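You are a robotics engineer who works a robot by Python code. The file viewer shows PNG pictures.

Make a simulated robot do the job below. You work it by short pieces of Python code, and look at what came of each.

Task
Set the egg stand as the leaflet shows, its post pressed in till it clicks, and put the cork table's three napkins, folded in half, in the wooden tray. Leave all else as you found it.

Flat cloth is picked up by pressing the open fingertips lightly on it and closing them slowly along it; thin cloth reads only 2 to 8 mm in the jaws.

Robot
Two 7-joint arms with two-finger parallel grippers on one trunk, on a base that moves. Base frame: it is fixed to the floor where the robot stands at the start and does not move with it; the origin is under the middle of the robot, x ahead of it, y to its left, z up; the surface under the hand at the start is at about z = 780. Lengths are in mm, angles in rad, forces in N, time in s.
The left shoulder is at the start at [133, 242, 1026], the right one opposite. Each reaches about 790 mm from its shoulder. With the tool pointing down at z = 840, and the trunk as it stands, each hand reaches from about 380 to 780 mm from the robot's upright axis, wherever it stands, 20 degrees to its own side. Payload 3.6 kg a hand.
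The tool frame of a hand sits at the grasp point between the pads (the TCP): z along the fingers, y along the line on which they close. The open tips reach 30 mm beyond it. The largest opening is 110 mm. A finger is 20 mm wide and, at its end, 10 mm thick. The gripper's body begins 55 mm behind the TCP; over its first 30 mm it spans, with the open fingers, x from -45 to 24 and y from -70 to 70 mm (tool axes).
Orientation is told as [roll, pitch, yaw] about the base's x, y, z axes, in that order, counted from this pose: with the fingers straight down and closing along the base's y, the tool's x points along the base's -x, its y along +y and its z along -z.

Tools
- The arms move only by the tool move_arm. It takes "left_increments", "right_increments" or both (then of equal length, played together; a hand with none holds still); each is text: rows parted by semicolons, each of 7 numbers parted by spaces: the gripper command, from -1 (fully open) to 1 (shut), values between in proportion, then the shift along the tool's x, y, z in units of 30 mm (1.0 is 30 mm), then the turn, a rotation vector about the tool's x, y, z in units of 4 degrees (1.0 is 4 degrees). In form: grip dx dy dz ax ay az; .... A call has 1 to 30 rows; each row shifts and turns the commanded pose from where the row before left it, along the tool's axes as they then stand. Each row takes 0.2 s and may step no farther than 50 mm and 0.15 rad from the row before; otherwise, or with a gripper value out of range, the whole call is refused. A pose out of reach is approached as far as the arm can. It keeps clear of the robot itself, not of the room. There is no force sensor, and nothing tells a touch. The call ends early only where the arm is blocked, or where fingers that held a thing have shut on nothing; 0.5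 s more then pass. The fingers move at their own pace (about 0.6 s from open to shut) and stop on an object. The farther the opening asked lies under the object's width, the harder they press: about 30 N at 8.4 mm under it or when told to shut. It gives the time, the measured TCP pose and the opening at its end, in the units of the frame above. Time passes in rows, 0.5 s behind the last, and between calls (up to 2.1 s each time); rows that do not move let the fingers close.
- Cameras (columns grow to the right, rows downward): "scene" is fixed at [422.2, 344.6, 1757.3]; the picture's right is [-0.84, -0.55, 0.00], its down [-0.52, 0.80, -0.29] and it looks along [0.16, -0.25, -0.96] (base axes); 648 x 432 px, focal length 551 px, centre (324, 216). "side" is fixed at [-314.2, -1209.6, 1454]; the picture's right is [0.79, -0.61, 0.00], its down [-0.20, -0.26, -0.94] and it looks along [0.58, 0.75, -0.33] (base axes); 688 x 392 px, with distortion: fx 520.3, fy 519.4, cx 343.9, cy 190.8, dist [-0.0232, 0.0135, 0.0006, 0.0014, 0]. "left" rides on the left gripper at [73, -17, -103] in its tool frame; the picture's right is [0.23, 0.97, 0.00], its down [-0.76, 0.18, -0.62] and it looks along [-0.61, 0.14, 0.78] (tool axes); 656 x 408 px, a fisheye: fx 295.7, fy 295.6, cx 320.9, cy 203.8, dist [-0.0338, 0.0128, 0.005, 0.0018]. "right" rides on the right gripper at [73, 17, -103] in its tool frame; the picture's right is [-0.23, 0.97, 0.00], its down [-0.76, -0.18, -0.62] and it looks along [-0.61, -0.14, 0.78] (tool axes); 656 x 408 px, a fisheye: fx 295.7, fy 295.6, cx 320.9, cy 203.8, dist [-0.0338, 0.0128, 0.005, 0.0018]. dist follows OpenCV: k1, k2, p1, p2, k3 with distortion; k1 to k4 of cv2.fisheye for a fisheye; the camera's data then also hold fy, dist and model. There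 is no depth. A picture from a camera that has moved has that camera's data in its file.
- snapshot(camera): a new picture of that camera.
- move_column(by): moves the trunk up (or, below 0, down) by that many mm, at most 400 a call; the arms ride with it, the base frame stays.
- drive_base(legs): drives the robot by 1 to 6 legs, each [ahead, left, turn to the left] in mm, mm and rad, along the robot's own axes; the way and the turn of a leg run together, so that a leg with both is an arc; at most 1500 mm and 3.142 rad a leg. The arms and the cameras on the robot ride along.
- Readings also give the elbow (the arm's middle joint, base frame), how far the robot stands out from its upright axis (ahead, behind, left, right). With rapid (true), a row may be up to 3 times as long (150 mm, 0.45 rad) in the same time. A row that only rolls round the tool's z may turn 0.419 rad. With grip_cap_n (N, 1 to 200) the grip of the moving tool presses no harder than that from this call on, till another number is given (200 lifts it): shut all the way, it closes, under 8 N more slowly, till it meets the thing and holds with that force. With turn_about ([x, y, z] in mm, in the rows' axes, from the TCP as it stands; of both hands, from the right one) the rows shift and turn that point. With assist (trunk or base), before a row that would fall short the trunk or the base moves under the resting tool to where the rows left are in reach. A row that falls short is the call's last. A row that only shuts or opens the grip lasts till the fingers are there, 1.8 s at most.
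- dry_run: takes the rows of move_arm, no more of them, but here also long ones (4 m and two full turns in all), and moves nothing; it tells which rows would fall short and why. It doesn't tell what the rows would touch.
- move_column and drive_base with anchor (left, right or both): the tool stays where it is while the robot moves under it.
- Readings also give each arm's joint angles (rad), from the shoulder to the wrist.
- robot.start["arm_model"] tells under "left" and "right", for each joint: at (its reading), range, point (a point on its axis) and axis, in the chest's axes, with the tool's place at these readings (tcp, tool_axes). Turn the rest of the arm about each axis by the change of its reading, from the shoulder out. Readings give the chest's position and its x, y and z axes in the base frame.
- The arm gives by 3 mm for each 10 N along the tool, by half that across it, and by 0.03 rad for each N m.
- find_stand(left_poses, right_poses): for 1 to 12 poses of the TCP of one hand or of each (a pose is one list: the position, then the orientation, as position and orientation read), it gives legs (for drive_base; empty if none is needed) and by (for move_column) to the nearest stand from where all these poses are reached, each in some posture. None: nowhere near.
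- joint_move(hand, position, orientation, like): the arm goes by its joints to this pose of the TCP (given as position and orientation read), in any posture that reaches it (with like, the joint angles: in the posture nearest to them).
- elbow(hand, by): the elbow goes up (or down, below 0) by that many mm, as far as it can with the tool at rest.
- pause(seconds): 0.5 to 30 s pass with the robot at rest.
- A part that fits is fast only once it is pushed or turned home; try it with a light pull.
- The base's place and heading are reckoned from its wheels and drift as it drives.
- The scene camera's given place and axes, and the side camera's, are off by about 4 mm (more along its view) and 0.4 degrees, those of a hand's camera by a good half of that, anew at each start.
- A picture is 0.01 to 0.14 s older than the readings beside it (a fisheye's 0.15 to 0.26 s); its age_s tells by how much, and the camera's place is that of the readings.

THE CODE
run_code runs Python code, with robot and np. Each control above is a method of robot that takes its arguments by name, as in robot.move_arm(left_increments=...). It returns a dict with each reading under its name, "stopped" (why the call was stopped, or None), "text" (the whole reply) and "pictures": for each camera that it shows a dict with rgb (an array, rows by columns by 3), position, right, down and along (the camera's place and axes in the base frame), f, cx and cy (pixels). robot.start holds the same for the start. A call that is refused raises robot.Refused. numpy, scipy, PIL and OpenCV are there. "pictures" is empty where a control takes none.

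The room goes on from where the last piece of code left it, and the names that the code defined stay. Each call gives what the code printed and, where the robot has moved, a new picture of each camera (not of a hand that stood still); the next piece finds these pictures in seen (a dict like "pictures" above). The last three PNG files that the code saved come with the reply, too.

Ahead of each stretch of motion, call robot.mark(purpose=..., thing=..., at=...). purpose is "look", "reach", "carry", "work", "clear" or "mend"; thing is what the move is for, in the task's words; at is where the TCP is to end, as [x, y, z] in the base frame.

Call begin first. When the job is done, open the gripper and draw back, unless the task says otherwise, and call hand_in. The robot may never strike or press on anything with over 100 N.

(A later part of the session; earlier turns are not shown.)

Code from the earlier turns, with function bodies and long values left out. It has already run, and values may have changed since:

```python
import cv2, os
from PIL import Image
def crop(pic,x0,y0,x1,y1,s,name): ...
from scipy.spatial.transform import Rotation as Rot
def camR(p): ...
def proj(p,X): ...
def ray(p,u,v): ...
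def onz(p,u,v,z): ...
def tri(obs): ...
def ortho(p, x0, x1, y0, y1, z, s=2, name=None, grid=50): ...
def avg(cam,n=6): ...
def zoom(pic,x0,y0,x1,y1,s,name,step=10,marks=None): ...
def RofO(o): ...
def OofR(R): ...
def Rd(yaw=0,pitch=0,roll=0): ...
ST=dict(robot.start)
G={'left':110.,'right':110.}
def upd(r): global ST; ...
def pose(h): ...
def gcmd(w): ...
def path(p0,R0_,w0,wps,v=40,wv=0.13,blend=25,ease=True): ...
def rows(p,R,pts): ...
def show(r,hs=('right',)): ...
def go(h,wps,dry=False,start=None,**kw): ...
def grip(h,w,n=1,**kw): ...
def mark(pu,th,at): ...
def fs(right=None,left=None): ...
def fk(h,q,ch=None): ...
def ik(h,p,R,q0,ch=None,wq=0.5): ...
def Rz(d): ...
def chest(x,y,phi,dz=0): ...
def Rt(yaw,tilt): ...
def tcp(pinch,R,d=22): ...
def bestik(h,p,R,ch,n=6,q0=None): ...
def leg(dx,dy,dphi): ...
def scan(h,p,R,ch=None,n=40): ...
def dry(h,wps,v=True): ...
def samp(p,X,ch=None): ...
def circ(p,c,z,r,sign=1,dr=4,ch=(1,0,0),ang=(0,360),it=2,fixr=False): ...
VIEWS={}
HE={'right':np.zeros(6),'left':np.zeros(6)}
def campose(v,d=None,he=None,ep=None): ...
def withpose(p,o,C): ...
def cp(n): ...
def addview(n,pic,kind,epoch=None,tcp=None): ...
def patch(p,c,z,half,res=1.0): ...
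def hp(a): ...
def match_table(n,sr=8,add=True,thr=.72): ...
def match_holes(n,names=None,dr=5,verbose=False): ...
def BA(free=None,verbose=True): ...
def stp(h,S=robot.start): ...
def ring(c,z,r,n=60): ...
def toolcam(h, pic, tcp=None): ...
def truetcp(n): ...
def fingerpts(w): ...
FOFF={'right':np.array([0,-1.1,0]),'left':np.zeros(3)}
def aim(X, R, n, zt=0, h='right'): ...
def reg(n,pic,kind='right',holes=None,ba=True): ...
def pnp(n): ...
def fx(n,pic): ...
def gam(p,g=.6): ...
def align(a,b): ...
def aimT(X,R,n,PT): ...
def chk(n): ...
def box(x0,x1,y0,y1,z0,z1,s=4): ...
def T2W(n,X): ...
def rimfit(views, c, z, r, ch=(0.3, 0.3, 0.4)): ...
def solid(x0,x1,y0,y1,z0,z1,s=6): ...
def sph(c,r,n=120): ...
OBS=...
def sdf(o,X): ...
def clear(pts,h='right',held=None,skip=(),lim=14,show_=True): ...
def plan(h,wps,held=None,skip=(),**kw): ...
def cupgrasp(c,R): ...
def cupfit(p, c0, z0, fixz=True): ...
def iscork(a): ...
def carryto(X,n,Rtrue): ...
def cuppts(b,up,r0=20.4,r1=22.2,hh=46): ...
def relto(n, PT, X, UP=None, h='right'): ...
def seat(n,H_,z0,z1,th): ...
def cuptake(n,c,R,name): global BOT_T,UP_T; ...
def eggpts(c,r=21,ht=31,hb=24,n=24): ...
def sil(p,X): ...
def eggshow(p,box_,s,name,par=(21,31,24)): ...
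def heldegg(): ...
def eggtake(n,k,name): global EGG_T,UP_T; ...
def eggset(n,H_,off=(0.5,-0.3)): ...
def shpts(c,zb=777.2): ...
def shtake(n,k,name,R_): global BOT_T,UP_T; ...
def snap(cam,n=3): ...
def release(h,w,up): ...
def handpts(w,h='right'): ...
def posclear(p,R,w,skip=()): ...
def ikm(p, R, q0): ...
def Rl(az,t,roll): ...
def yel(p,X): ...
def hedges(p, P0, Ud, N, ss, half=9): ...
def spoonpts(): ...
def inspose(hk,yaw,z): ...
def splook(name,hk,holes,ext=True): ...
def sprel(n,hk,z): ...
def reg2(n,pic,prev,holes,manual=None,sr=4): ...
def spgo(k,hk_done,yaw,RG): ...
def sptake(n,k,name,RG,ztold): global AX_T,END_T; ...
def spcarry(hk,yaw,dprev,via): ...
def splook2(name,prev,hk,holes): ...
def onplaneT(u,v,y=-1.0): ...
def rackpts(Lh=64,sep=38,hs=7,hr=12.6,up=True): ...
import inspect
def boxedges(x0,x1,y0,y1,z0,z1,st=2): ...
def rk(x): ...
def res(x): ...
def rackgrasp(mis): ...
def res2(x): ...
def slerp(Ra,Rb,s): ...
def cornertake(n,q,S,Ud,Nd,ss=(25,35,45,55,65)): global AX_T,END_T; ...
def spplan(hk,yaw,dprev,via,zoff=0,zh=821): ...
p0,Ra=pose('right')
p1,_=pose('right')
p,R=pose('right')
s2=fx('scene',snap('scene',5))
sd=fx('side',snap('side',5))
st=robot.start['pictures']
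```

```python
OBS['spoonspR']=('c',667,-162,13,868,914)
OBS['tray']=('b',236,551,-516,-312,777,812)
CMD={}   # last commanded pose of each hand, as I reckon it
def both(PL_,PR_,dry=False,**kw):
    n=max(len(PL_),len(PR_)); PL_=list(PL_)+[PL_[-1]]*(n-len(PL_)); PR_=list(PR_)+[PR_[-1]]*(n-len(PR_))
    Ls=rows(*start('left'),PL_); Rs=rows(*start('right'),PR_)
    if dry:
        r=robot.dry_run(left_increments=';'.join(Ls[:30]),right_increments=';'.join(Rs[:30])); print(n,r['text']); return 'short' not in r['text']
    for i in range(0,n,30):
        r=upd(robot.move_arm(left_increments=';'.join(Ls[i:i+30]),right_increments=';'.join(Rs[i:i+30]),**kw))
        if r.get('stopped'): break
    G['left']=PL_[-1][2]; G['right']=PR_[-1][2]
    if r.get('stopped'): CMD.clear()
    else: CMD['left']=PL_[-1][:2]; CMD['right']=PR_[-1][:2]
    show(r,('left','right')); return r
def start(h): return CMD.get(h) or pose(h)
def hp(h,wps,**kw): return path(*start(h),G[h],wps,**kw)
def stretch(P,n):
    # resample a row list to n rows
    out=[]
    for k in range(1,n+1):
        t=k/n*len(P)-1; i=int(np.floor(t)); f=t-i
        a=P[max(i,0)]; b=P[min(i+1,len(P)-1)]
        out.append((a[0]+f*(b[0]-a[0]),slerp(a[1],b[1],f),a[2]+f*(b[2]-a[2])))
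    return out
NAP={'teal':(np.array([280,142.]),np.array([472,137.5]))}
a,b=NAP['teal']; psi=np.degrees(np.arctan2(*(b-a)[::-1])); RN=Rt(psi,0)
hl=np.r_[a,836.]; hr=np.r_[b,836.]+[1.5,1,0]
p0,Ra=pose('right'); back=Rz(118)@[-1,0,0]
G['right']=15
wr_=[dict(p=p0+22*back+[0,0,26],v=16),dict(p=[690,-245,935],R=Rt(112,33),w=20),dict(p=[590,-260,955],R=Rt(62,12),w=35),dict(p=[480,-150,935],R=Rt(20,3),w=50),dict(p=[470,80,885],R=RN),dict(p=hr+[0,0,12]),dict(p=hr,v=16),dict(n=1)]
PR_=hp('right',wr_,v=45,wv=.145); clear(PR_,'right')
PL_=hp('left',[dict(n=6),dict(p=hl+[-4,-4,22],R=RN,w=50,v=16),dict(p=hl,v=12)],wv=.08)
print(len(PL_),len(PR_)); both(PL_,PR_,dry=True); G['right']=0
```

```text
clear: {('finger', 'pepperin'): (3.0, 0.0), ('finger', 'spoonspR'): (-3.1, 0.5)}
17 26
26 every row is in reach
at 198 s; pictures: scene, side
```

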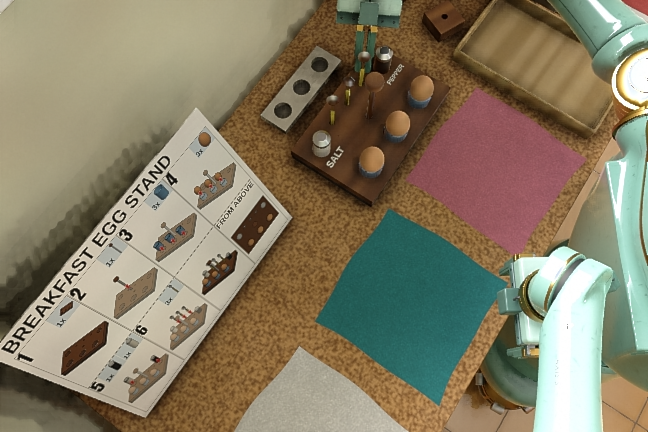

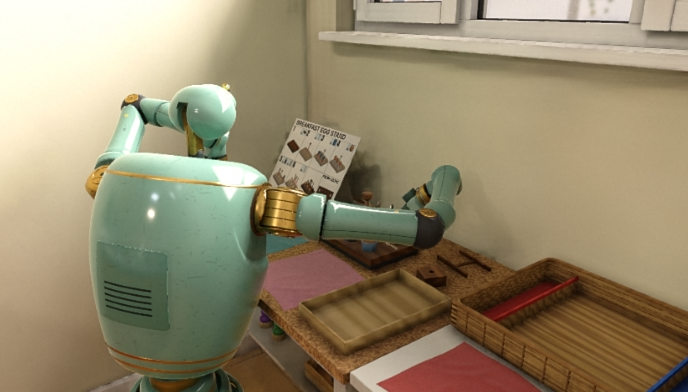

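```python
mark('clear','spoon',p0+24*back+[0,0,25]); release('right',15,0)
p0,Ra=pose('right')
wr_[0]=dict(p=p0+24*back+[0,0,25],v=16)
PR_=hp('right',wr_,v=45,wv=.145)
PL_=hp('left',[dict(n=12),dict(p=hl+[-4,-4,22],R=RN,w=50,v=16),dict(p=hl,v=12)],wv=.08)
mark('reach','napkin',hr-[0,0,25]); r=both(PL_,PR_)
s2=fx('scene',snap('scene',3)); zoom(gam(s2),280,30,450,210,6,'b.png',20)
qr=reg2('r75',snap('right',3),[1,0,-1,0,0,0],[],sr=7); ql=snap('left',3)
ortho(gam(qr),230,560,-20,300,778.5,3,'a.png',20)
```

```text
t 198.8 right [679.4, -185.1, 875.8] [ -1.  -44.6 118.1] w 15.2 q [1.382, 1.264, -0.939, 1.388, 2.742, -1.841, -0.799] elb [493.2, -455.0, 984.9]
t 204.3 left [280.3, 141.9, 836.6] [-0.1 -0.1 -1.1] w 49.9 q [2.016, 0.517, -1.684, 2.283, 2.157, -1.758, 1.7] elb [142.2, 395.2, 1056.9]
t 204.3 right [473.0, 138.6, 834.0] [-0.2 -0.3 -1.4] w 51.3 q [1.765, 0.244, -1.401, 1.541, 2.159, -2.112, 2.606] elb [525.1, -144.0, 991.1]
Traceback (most recent call last):
  File "code116", line 8, in <module>
    qr=reg2('r75',snap('right',3),[1,0,-1,0,0,0],[],sr=7); ql=snap('left',3)
  File "code65", line 5, in reg2
    a=match_table(n,sr=sr,thr=.7,add=False); b=match_holes(n,holes,dr=3) if holes else []
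  File "code15", line 45, in match_table
    cc=cv2.matchTemplate(hp(a),TPL[k][0],cv2.TM_CCOEFF_NORMED); i,j=np.unravel_index(cc.argmax(),cc.shape)
                         ~~^^^
TypeError: hp() missing 1 required positional argument: 'wps'
at 204 s; pictures: scene, right, left, side, b.png
```

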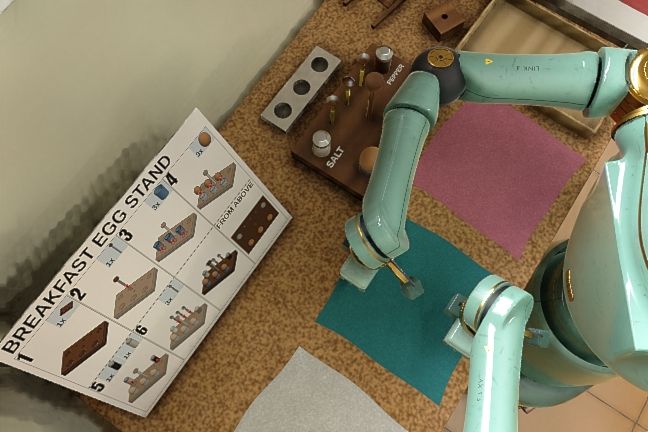

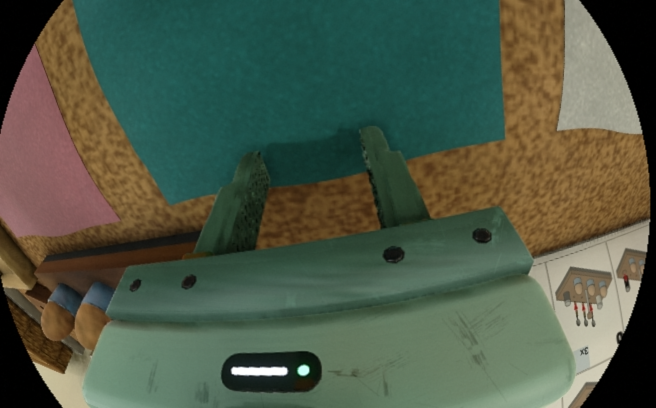

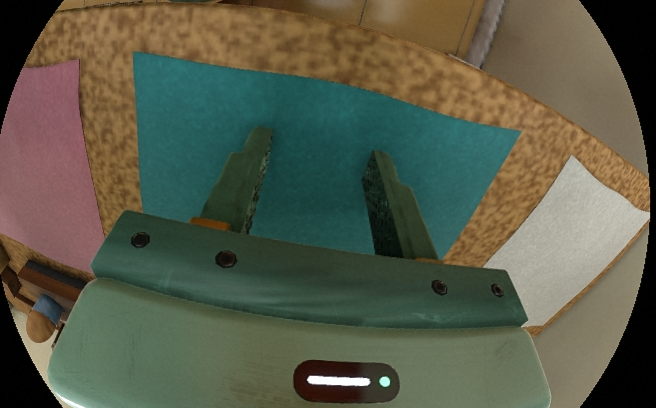

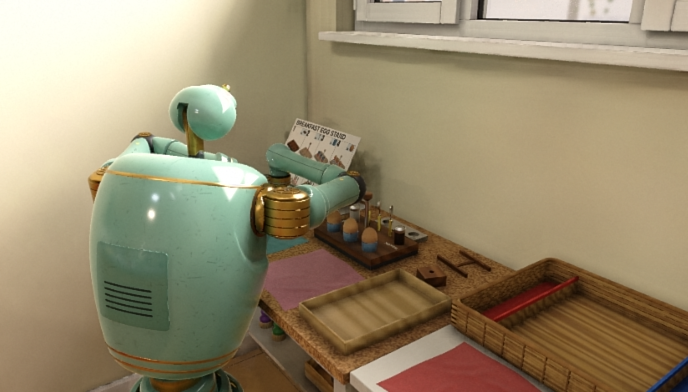

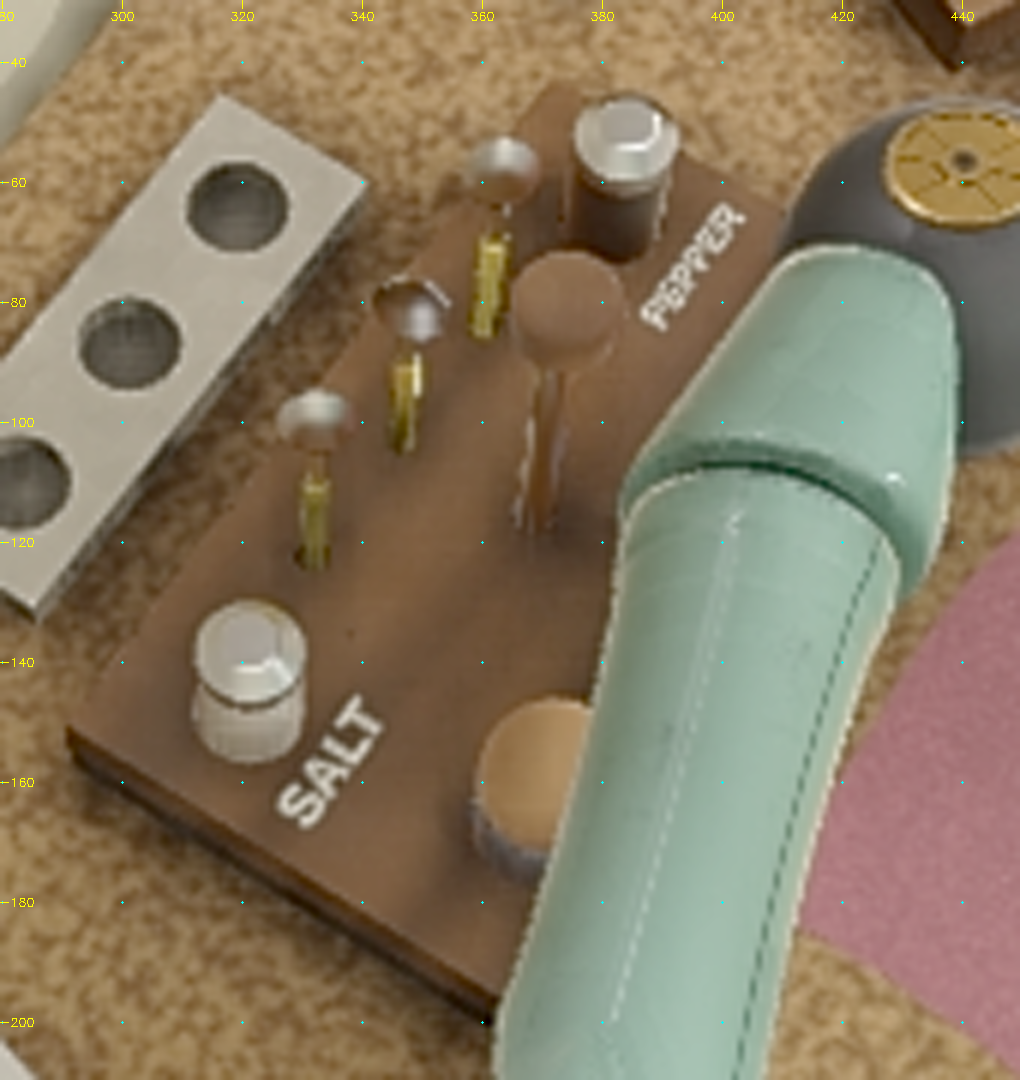

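```python
import linecache
hpath=hp
src=[l for l in linecache.getlines('code15') if l.startswith('def hp')]; print(src)
L15=linecache.getlines('code15'); i0=[i for i,l in enumerate(L15) if l.startswith('def hp')]
if i0:
    j=i0[0]+1
    while j<len(L15) and L15[j].startswith(' '): j+=1
    exec(''.join(L15[i0[0]:j]))
else:
    for k in range(1,116):
        LL=linecache.getlines('code%d'%k); ii=[i for i,l in enumerate(LL) if l.startswith('def hp(')]
        if ii: print(k,LL[ii[0]:ii[0]+3])
allnames=set()
for k in range(1,200):
    for l in linecache.getlines('code%d'%k):
        if l.startswith('def '): allnames.add(l[4:l.index('(')])
print(sorted(allnames)); print([n for n in allnames if not inspect.isfunction(globals().get(n))])
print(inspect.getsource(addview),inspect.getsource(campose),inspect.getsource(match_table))
```

```text
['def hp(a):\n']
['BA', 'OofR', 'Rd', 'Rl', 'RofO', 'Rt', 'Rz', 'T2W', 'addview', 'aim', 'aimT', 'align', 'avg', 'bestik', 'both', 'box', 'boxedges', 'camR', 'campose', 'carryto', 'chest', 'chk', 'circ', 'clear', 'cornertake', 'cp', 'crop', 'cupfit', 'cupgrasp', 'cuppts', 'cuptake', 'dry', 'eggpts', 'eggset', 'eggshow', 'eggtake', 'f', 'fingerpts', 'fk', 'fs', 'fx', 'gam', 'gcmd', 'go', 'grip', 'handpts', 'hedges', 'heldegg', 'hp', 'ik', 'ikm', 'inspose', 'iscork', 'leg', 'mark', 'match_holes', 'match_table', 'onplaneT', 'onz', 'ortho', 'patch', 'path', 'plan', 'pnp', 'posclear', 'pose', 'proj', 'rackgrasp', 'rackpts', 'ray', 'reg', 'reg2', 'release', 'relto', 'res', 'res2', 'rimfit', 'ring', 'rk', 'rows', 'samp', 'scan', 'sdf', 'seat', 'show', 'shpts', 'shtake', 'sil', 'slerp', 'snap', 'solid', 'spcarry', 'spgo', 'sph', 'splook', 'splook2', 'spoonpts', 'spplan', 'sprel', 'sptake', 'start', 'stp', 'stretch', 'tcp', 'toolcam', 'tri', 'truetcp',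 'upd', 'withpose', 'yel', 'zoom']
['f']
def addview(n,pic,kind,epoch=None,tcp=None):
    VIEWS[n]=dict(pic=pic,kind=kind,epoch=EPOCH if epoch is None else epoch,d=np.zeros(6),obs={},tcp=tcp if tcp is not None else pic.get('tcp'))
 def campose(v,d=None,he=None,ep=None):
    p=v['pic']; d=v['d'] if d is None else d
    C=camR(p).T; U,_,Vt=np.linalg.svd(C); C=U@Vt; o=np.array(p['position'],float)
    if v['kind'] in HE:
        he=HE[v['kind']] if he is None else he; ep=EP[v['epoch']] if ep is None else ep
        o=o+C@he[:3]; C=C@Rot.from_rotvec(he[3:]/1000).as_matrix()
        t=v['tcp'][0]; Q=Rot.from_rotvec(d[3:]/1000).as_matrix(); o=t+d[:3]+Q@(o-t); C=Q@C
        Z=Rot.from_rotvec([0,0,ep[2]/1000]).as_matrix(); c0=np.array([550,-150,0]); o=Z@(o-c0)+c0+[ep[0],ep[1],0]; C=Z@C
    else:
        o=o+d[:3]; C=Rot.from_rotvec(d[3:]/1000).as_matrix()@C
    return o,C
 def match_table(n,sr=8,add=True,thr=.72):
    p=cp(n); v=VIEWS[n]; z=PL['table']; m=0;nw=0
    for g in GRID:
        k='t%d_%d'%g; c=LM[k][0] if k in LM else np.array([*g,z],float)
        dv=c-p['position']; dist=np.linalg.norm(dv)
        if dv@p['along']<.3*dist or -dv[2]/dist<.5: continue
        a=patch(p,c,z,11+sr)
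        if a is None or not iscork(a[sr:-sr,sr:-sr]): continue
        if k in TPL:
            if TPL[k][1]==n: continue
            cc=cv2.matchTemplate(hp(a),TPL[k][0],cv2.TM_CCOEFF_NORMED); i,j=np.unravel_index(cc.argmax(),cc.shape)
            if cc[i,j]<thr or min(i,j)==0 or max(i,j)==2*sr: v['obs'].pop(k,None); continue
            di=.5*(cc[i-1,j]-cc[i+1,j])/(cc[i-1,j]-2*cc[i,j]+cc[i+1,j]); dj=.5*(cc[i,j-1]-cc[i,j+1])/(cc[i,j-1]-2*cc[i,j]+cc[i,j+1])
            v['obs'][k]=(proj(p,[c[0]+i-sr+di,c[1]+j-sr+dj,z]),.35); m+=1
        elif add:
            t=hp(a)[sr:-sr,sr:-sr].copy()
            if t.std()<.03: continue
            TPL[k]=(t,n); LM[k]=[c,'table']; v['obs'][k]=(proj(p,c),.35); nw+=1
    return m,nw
at 204 s; pictures: none, as the robot has not moved
```

```python
def regh(n,h,d0=(0,0,0,0,0,0),sr=7):
    pic=snap(h,3); addview(n,pic,h); v=VIEWS[n]; v['d']=np.array(d0,float)
    for it in range(2):
        a=match_table(n,sr=sr,thr=.7,add=False)
        if a[0]>=3: pnp(n)
    print(n,a,v['d']); return cp(n)
def fingers(n,h,w):
    pt,Rr=truetcp(n); return np.array([pt+Rr@(FOFF[h]+[a,s*w/2,32.4]) for a in np.arange(-10,11,4) for s in(-1,1)])
qr=regh('r75','right',(1,0,-1,0,0,0)); ql=regh('l75','left')
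A=ortho(gam(qr),330,560,-20,300,778.5,3,None,20); B=ortho(gam(ql),200,400,-20,300,778.5,3,None,20)
Image.fromarray(np.vstack([A,B])).save('a.png')
print(fingers('r75','right',51).mean(0),fingers('l75','left',50).mean(0))
zoom(gam(ql),220,90,440,260,5,'b.png',10,marks=proj(ql,fingers('l75','left',50)))
zoom(gam(qr),220,90,440,260,5,'c.png',10,marks=proj(qr,fingers('r75','right',51.3)))
```

```text
r75 (58, 0) [-1.91 -0.25  1.02 -8.96  5.29  0.99]
l75 (33, 0) [ 2.   -0.29 -1.86 -1.44 -2.91 -4.46]
[468.89 137.   802.43] [282.46 141.5  802.34]
at 204 s; pictures: a.png, b.png, c.png
```

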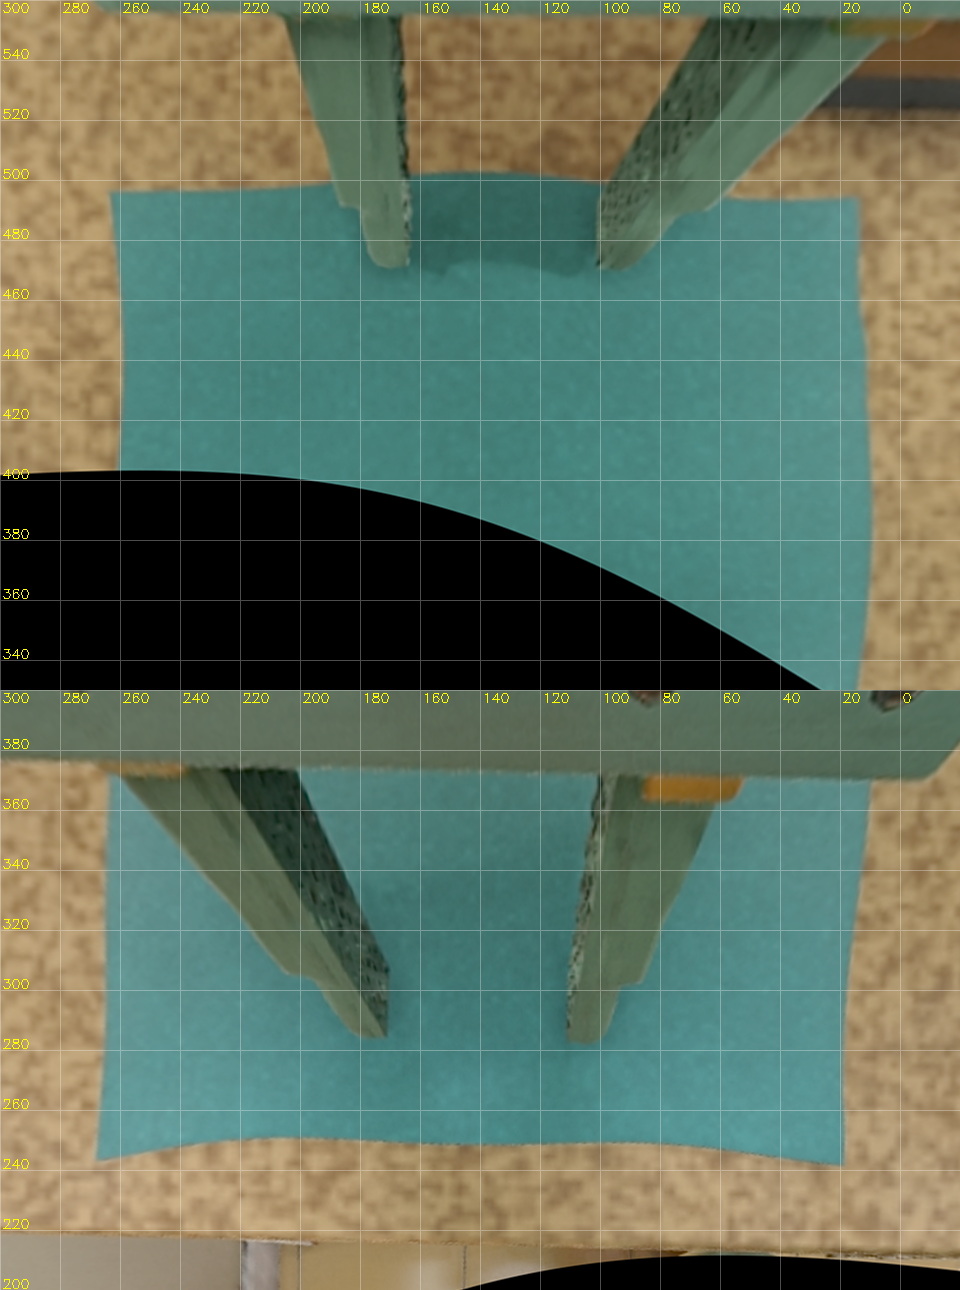

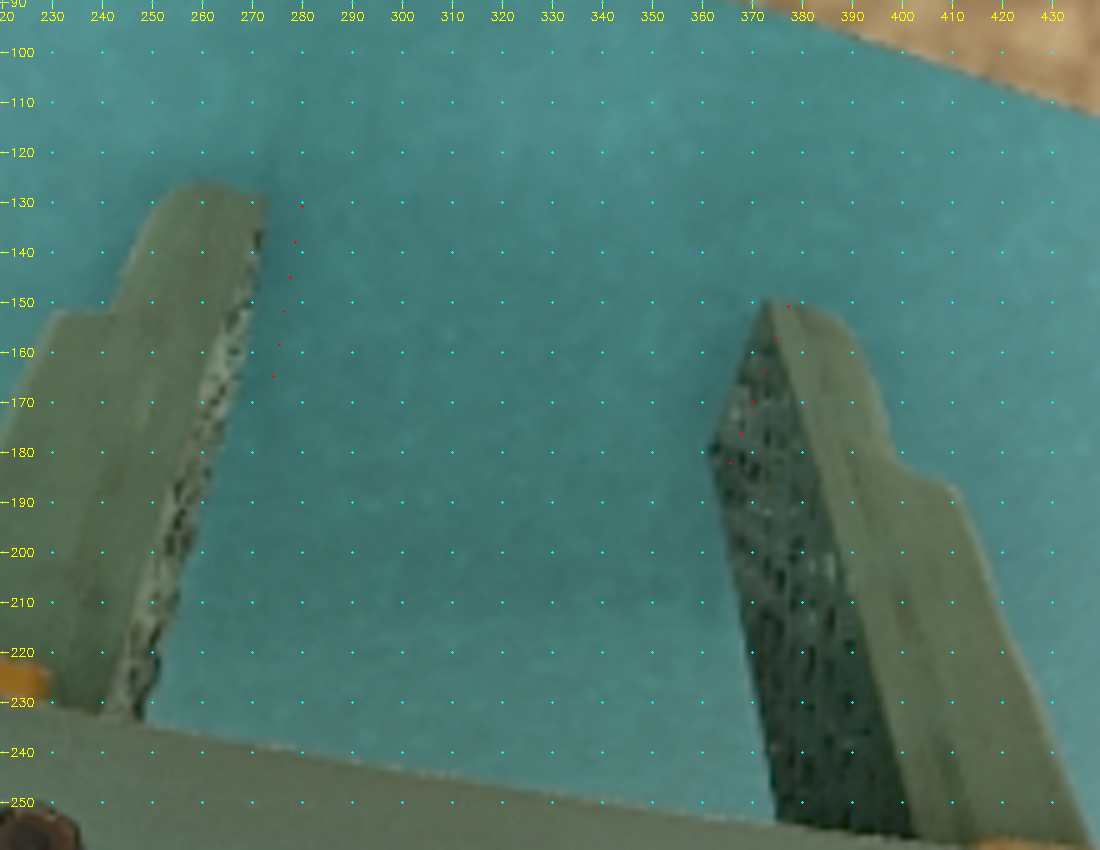

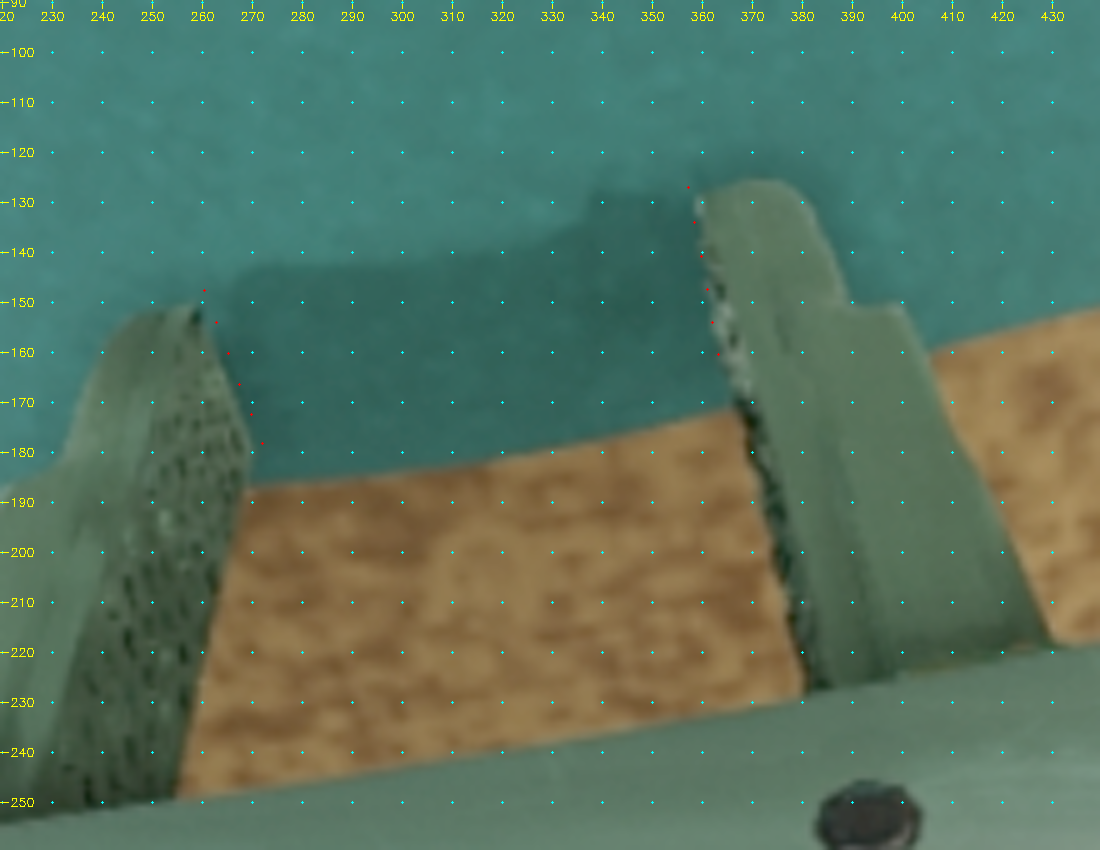

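```python
FOFF['left']=np.array([.5,-2.8,0])
def resync():
    for h in('left','right'): print(h,'measured-commanded',pose(h)[0]-start(h)[0])
resync()
def nudge(dl,dr,wl=None,wr=None,v=10,n=0,**kw):
    P=[]
    for h,d,w in(('left',dl,wl),('right',dr,wr)):
        p,R=start(h); P.append(hpath(h,[dict(p=p+d,w=G[h] if w is None else w,v=v)]+([dict(n=n)] if n else []),**kw))
    m=max(map(len,P)); return both(*[stretch(x,m) if len(x)<m else x for x in P])
mark('reach','napkin',start('right')[0]+[4,0,-25])
r=nudge(np.array([-3,3,-25.]),np.array([4,0,-25.]),v=9); resync()
qr=regh('r76','right',VIEWS['r75']['d']); ql=regh('l76','left',VIEWS['l75']['d'])
print(fingers('r76','right',51).mean(0),fingers('l76','left',50).mean(0))
```

```text
left measured-commanded [ 0.3 -0.1  0.6]
right measured-commanded [-0.5  0.1 -2. ]
t 205.9 left [277.3, 144.4, 814.1] [ 0.2 -0.1 -1. ] w 49.7 q [1.962, 0.524, -1.719, 2.288, 2.073, -1.744, 1.698] elb [141.0, 397.1, 1041.0]
t 205.9 right [476.8, 138.3, 811.4] [ 0.2 -0.3 -1.2] w 47.6 q [1.709, 0.251, -1.401, 1.531, 2.082, -2.073, 2.56] elb [523.8, -146.9, 973.8]
left measured-commanded [ 0.3 -0.6  3.1]
right measured-commanded [-0.7 -0.2  0.4]
r76 (36, 0) [-1.14 -0.37 -1.21 -3.06  1.15  1.16]
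l76 (29, 0) [ 1.88 -0.81 -1.58 -2.21 -4.23 -5.19]
[473.57 137.   777.58] [278.82 140.82 780.12]
at 206 s; pictures: scene, right, left, side
```

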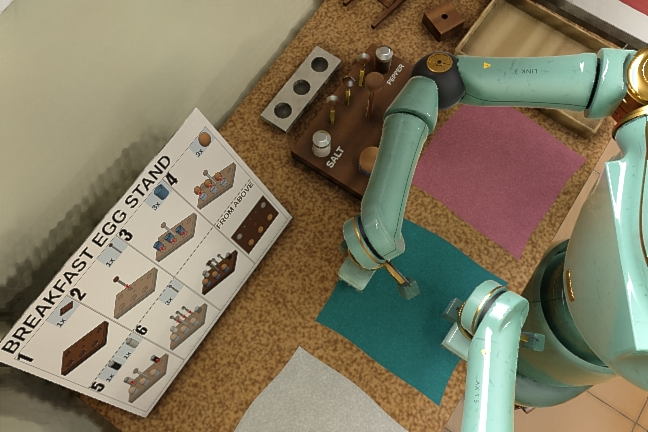

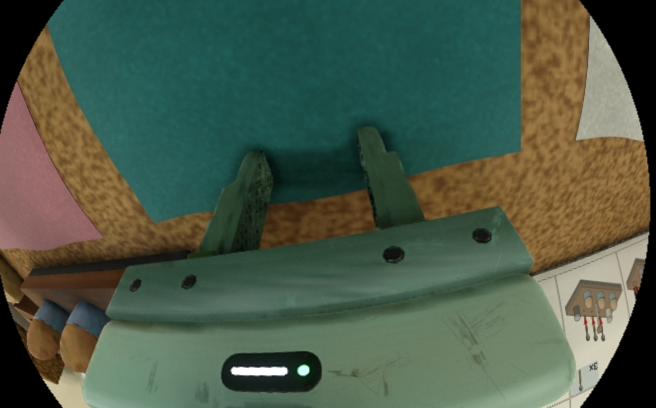

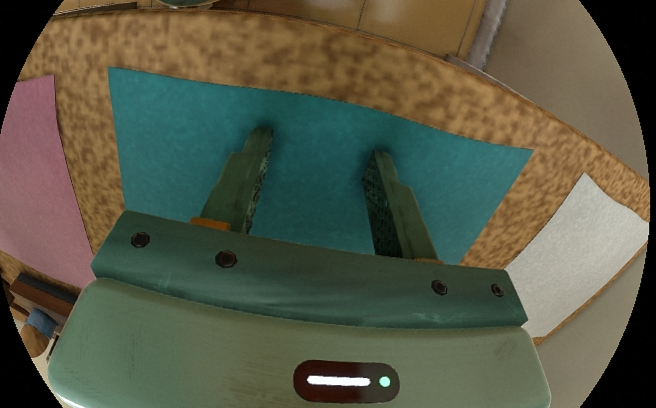

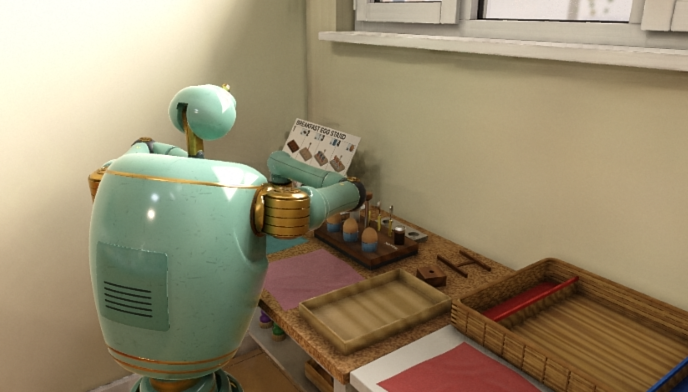

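```python
def pinch(upL,upR,ws=(46,40,33,26,19,12,0,0)):
    (pl_,Rl_),(pr_,Rr_)=start('left'),start('right')
    return both([(pl_+[0,0,upL],Rl_,w) for w in ws],[(pr_+[0,0,upR],Rr_,w) for w in ws])
mark('work','napkin',start('right')[0]); r=pinch(1.1,1.0); resync()
qr=snap('right',3); ql=snap('left',3)
zoom(gam(ql),180,40,480,260,4,'b.png',20); zoom(gam(qr),170,40,470,260,4,'c.png',20)
```

```text
t 213.2 left [277.2, 144.6, 814.2] [ 0.  -0.3 -1.3] w 2.8 q [1.962, 0.527, -1.717, 2.292, 2.07, -1.74, 1.693] elb [141.0, 397.1, 1041.0]
t 213.2 right [476.5, 138.3, 811.5] [ 0.1 -0.2 -1.3] w 2.5 q [1.712, 0.251, -1.403, 1.532, 2.086, -2.073, 2.562] elb [523.9, -146.0, 975.0]
left measured-commanded [ 0.2 -0.4  2.1]
right measured-commanded [-1.  -0.2 -0.5]
at 213 s; pictures: scene, right, left, side, b.png, c.png
```

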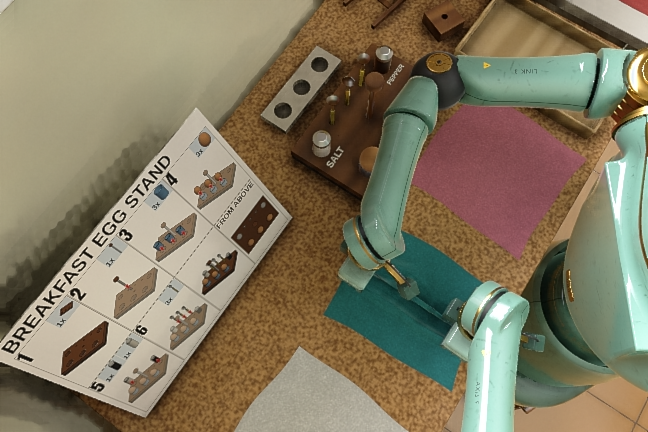

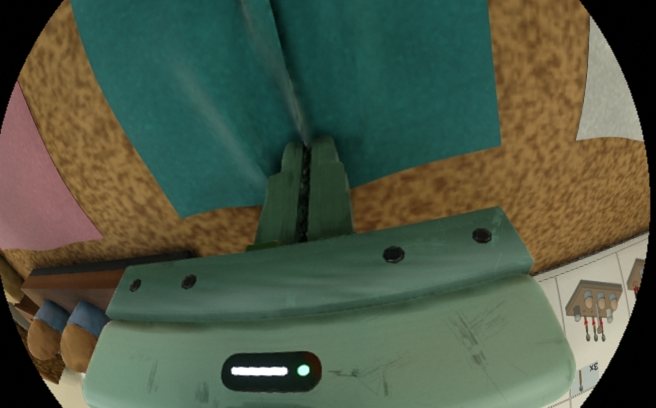

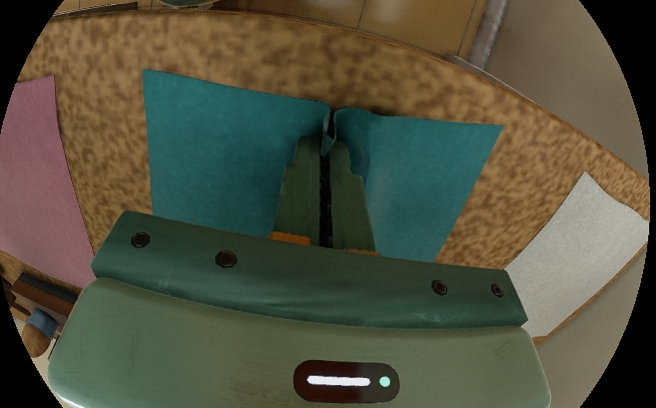

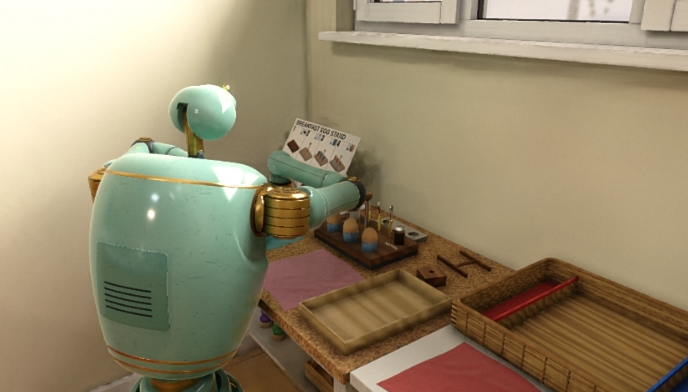

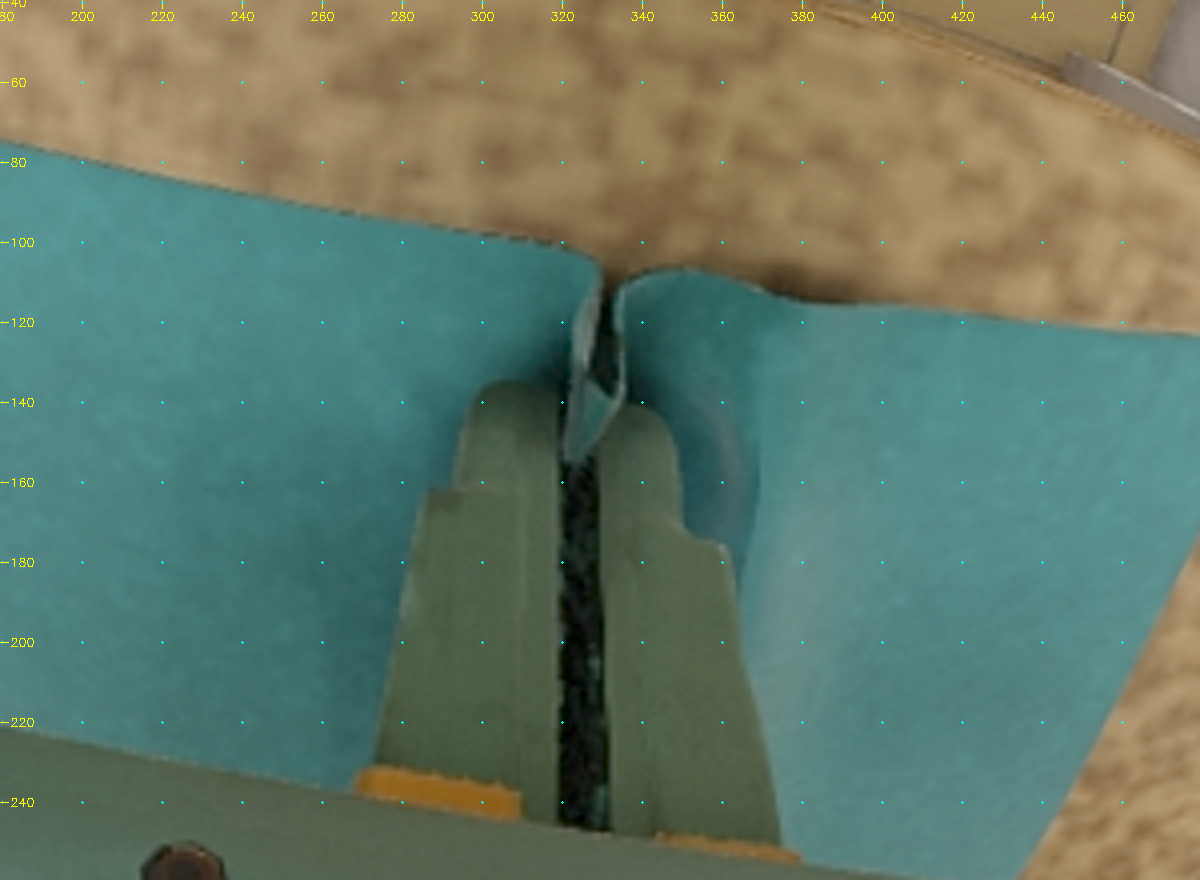

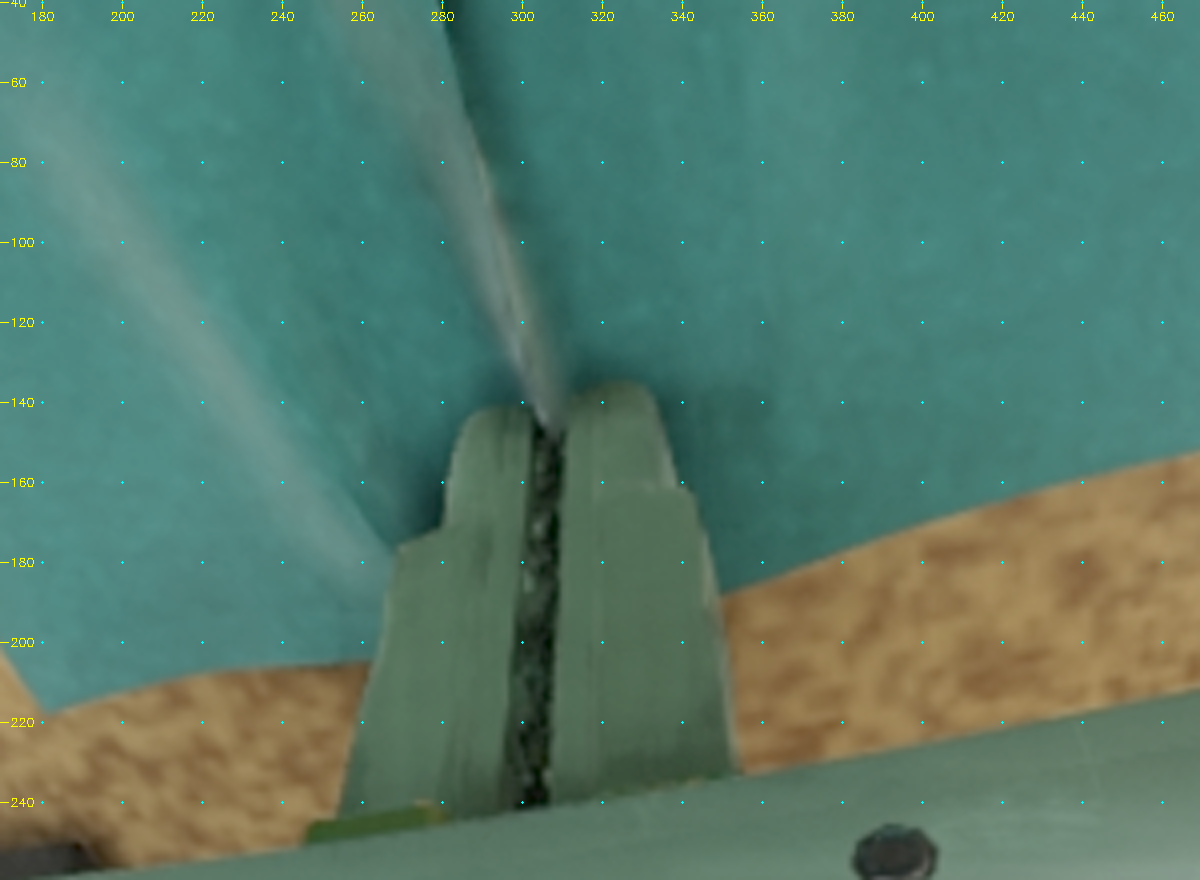

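```python
qr=regh('r77','right',VIEWS['r76']['d']); ql=regh('l77','left',VIEWS['l76']['d'])
A=ortho(gam(qr),380,540,-20,300,778.5,3,None,20); B=ortho(gam(ql),220,380,-20,300,778.5,3,None,20)
Image.fromarray(np.vstack([A,B])).save('a.png')
mark('carry','napkin',start('right')[0]+[0,0,135])
r=nudge(np.array([0,0,137.]),np.array([0,0,136.]),v=22,n=1)
sd=fx('side',snap('side',3)); zoom(gam(sd),230,150,390,300,6,'b.png',20)
```

```text
r77 (37, 0) [-1.1  -0.42 -1.25 -1.96  1.93  2.  ]
l77 (26, 0) [ 1.78 -0.75 -1.7  -1.61 -3.39 -4.56]
t 215.2 left [277.7, 144.9, 949.6] [-0.2 -0.2 -1.3] w 2.3 q [2.3, 0.543, -1.566, 2.213, 2.566, -1.855, 1.648] elb [117.0, 387.0, 1138.9]
t 215.2 right [476.3, 139.0, 946.0] [-0.1 -0.2 -1.3] w 2.3 q [2.019, 0.225, -1.391, 1.459, 2.477, -2.25, 2.667] elb [520.9, -139.0, 1071.1]
at 216 s; pictures: scene, right, left, side, a.png, b.png
```

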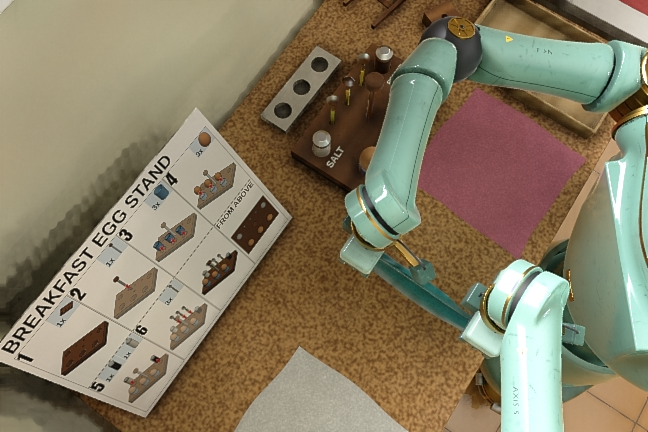

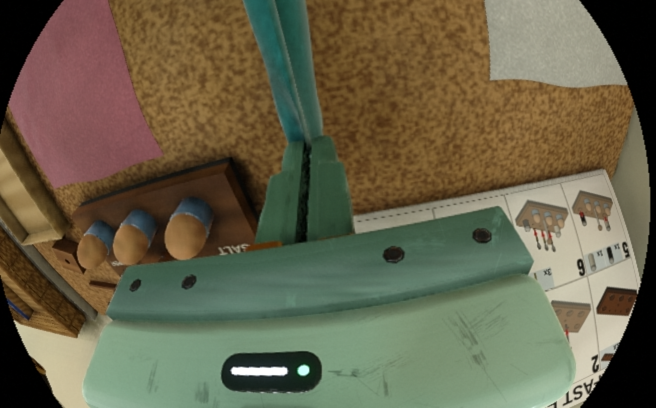

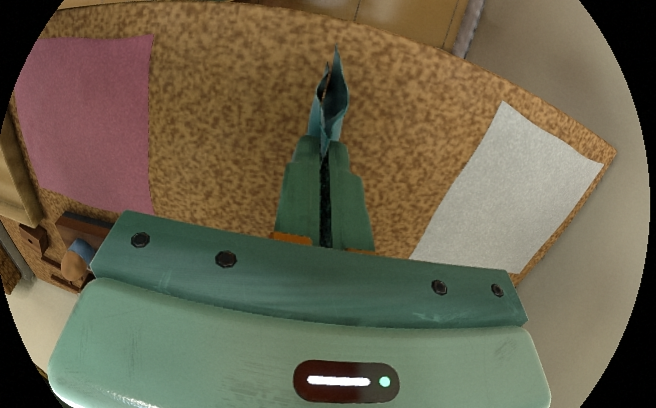

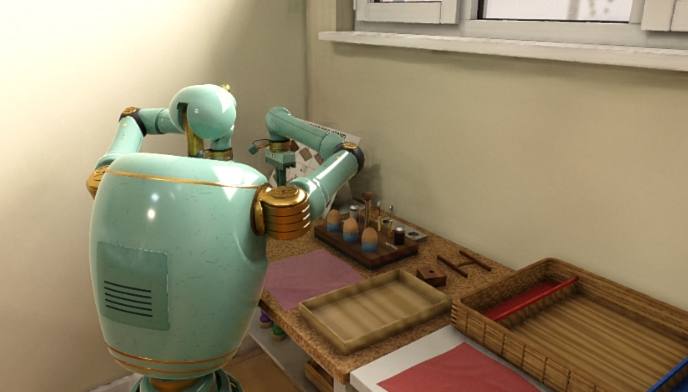

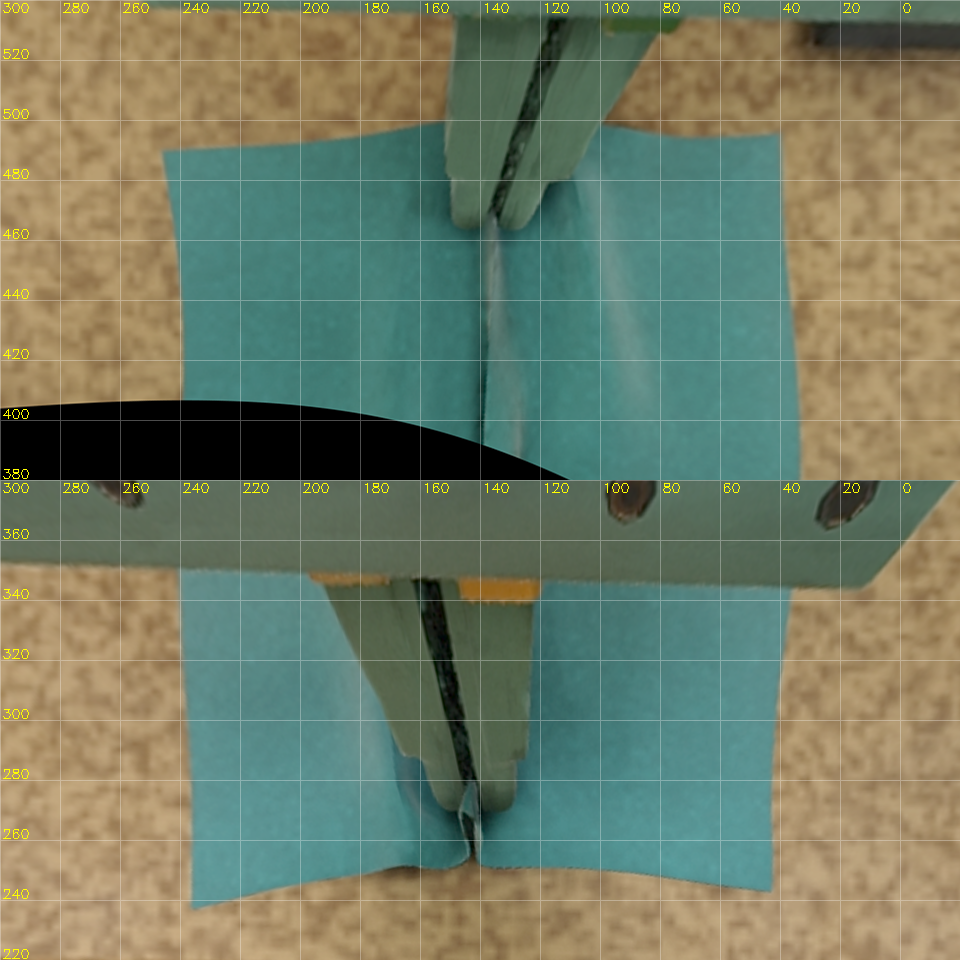

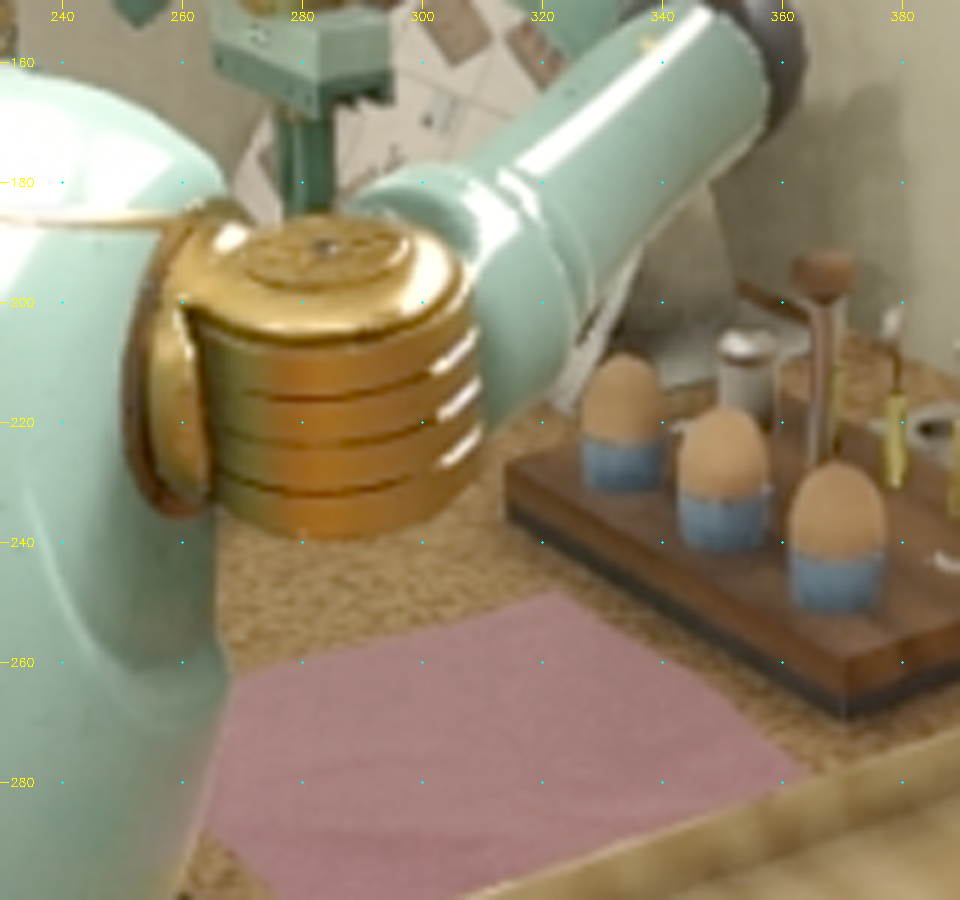

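```python
def barR(psi,th): return Rz(psi)@Rot.from_euler('x',th,degrees=True).as_matrix()
def getbar(told=start):
    tl=told('left')[0]+told('left')[1]@[0,0,32.4]; tr=told('right')[0]+told('right')[1]@[0,0,32.4]
    return tl,tr
def barrows(wps,**kw):
    # wps in the bar frame: p = middle between the two fingertips (told), R = barR(psi,roll); hands keep their place on the bar
    tl,tr=getbar(); c=(tl+tr)/2; ps=np.degrees(np.arctan2(*(tr-tl)[1::-1]))
    up=-(start('left')[1][:,2]+start('right')[1][:,2])/2; v=Rz(-ps)@up; th=np.degrees(np.arctan2(-v[1],v[2])); B0=barR(ps,th)
    P=path(c,B0,G['right'],wps,**kw); out=[]
    for h in('left','right'):
        p,R=start(h); out.append([(q+B@B0.T@(p-c),B@B0.T@R,w) for q,B,w in P])
    return out
TRAYC=np.array([393,-414.5]); TPSI=-2.9
def tp(u,v,z): return np.r_[TRAYC+(Rz(TPSI)@[u,v,0])[:2],z]
def laywps(off,zf=783,u=0,vend=-38,th=20,pre=[]):
    # off: told minus true
    W=[(150,902,0,40),(95,893,4,36),(42,872,10,28),(3,846,15,22),(vend+12,zf+32,th,18),(vend,zf+14,th,12)]
    return pre+[dict(p=tp(u,v,z)+off,R=barR(TPSI,t),v=s) for v,z,t,s in W]
def virt(P,bx,by,bphi):
    x0,y0,f0=ST['robot x, y, heading']; Q=Rz(np.degrees(f0-bphi))
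    return [(Q@(p-[bx,by,0])+[x0,y0,0],Q@R,w) for p,R,w in P]
def handsat(c,ps,th,s=99.5):
    B=barR(ps,th); R=B@Rt(0,0); return [(np.array(c)+sg*s*B[:,0]-32.4*R[:,2],R,0) for sg in(-1,1)]
print(barR(0,20)@Rt(0,0)[:,2])
for bx,by,bp in[(-105,-520,.585),(-105,-470,.585),(-105,-470,.45),(-105,-520,.45)]:
    seq=[handsat(tp(0,v,z),TPSI,t) for v,z,t in[(150,902,0),(42,872,10),(-38,797,20),(-45,870,5)]]+[handsat((366,-165,850),-4,0),handsat((366,-165,779),-4,0),handsat((366,-165,915),-4,0)]
    print(bx,by,bp); both(virt([s[0] for s in seq],bx,by,bp),virt([s[1] for s in seq],bx,by,bp),dry=True)
```

```text
[ 0.    0.34 -0.94]
-105 -520 0.585
7 left hand would fall short: row 3, 4 (row 3: joint 2 at its end (1 is at the shoulder); short by 34.0 mm and 0.052 rad; another posture of the arm reaches the last pose; with assist the robot looks for a place from which the rows are in reach)
-105 -470 0.585
7 left hand would fall short: row 3, 4 (row 3: joint 2 at its end (1 is at the shoulder); short by 81.0 mm and 0.122 rad; the last pose is in reach with the trunk moved by -50.0 mm; with assist the robot looks for a place from which the rows are in reach)
-105 -470 0.45
7 left hand would fall short: row 3, 4 (row 3: joint 2 at its end (1 is at the shoulder); short by 29.0 mm and 0.052 rad; another posture of the arm reaches the last pose; with assist the robot looks for a place from which the rows are in reach)
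-105 -520 0.45
7 right hand would fall short: row 5, 6, 7 (row 5: joint 2 at its end (1 is at the shoulder); short by 17.0 mm and 0.0 rad; no clear posture reaches the last pose from here; it does with the base 100.0 mm ahead and 0.0 to the left; it does with the tool turned by [0.524, 0.035, 0.0] rad about the base axes; with assist the robot looks for a place from which the rows are in reach)
at 217 s; pictures: scene, side
```

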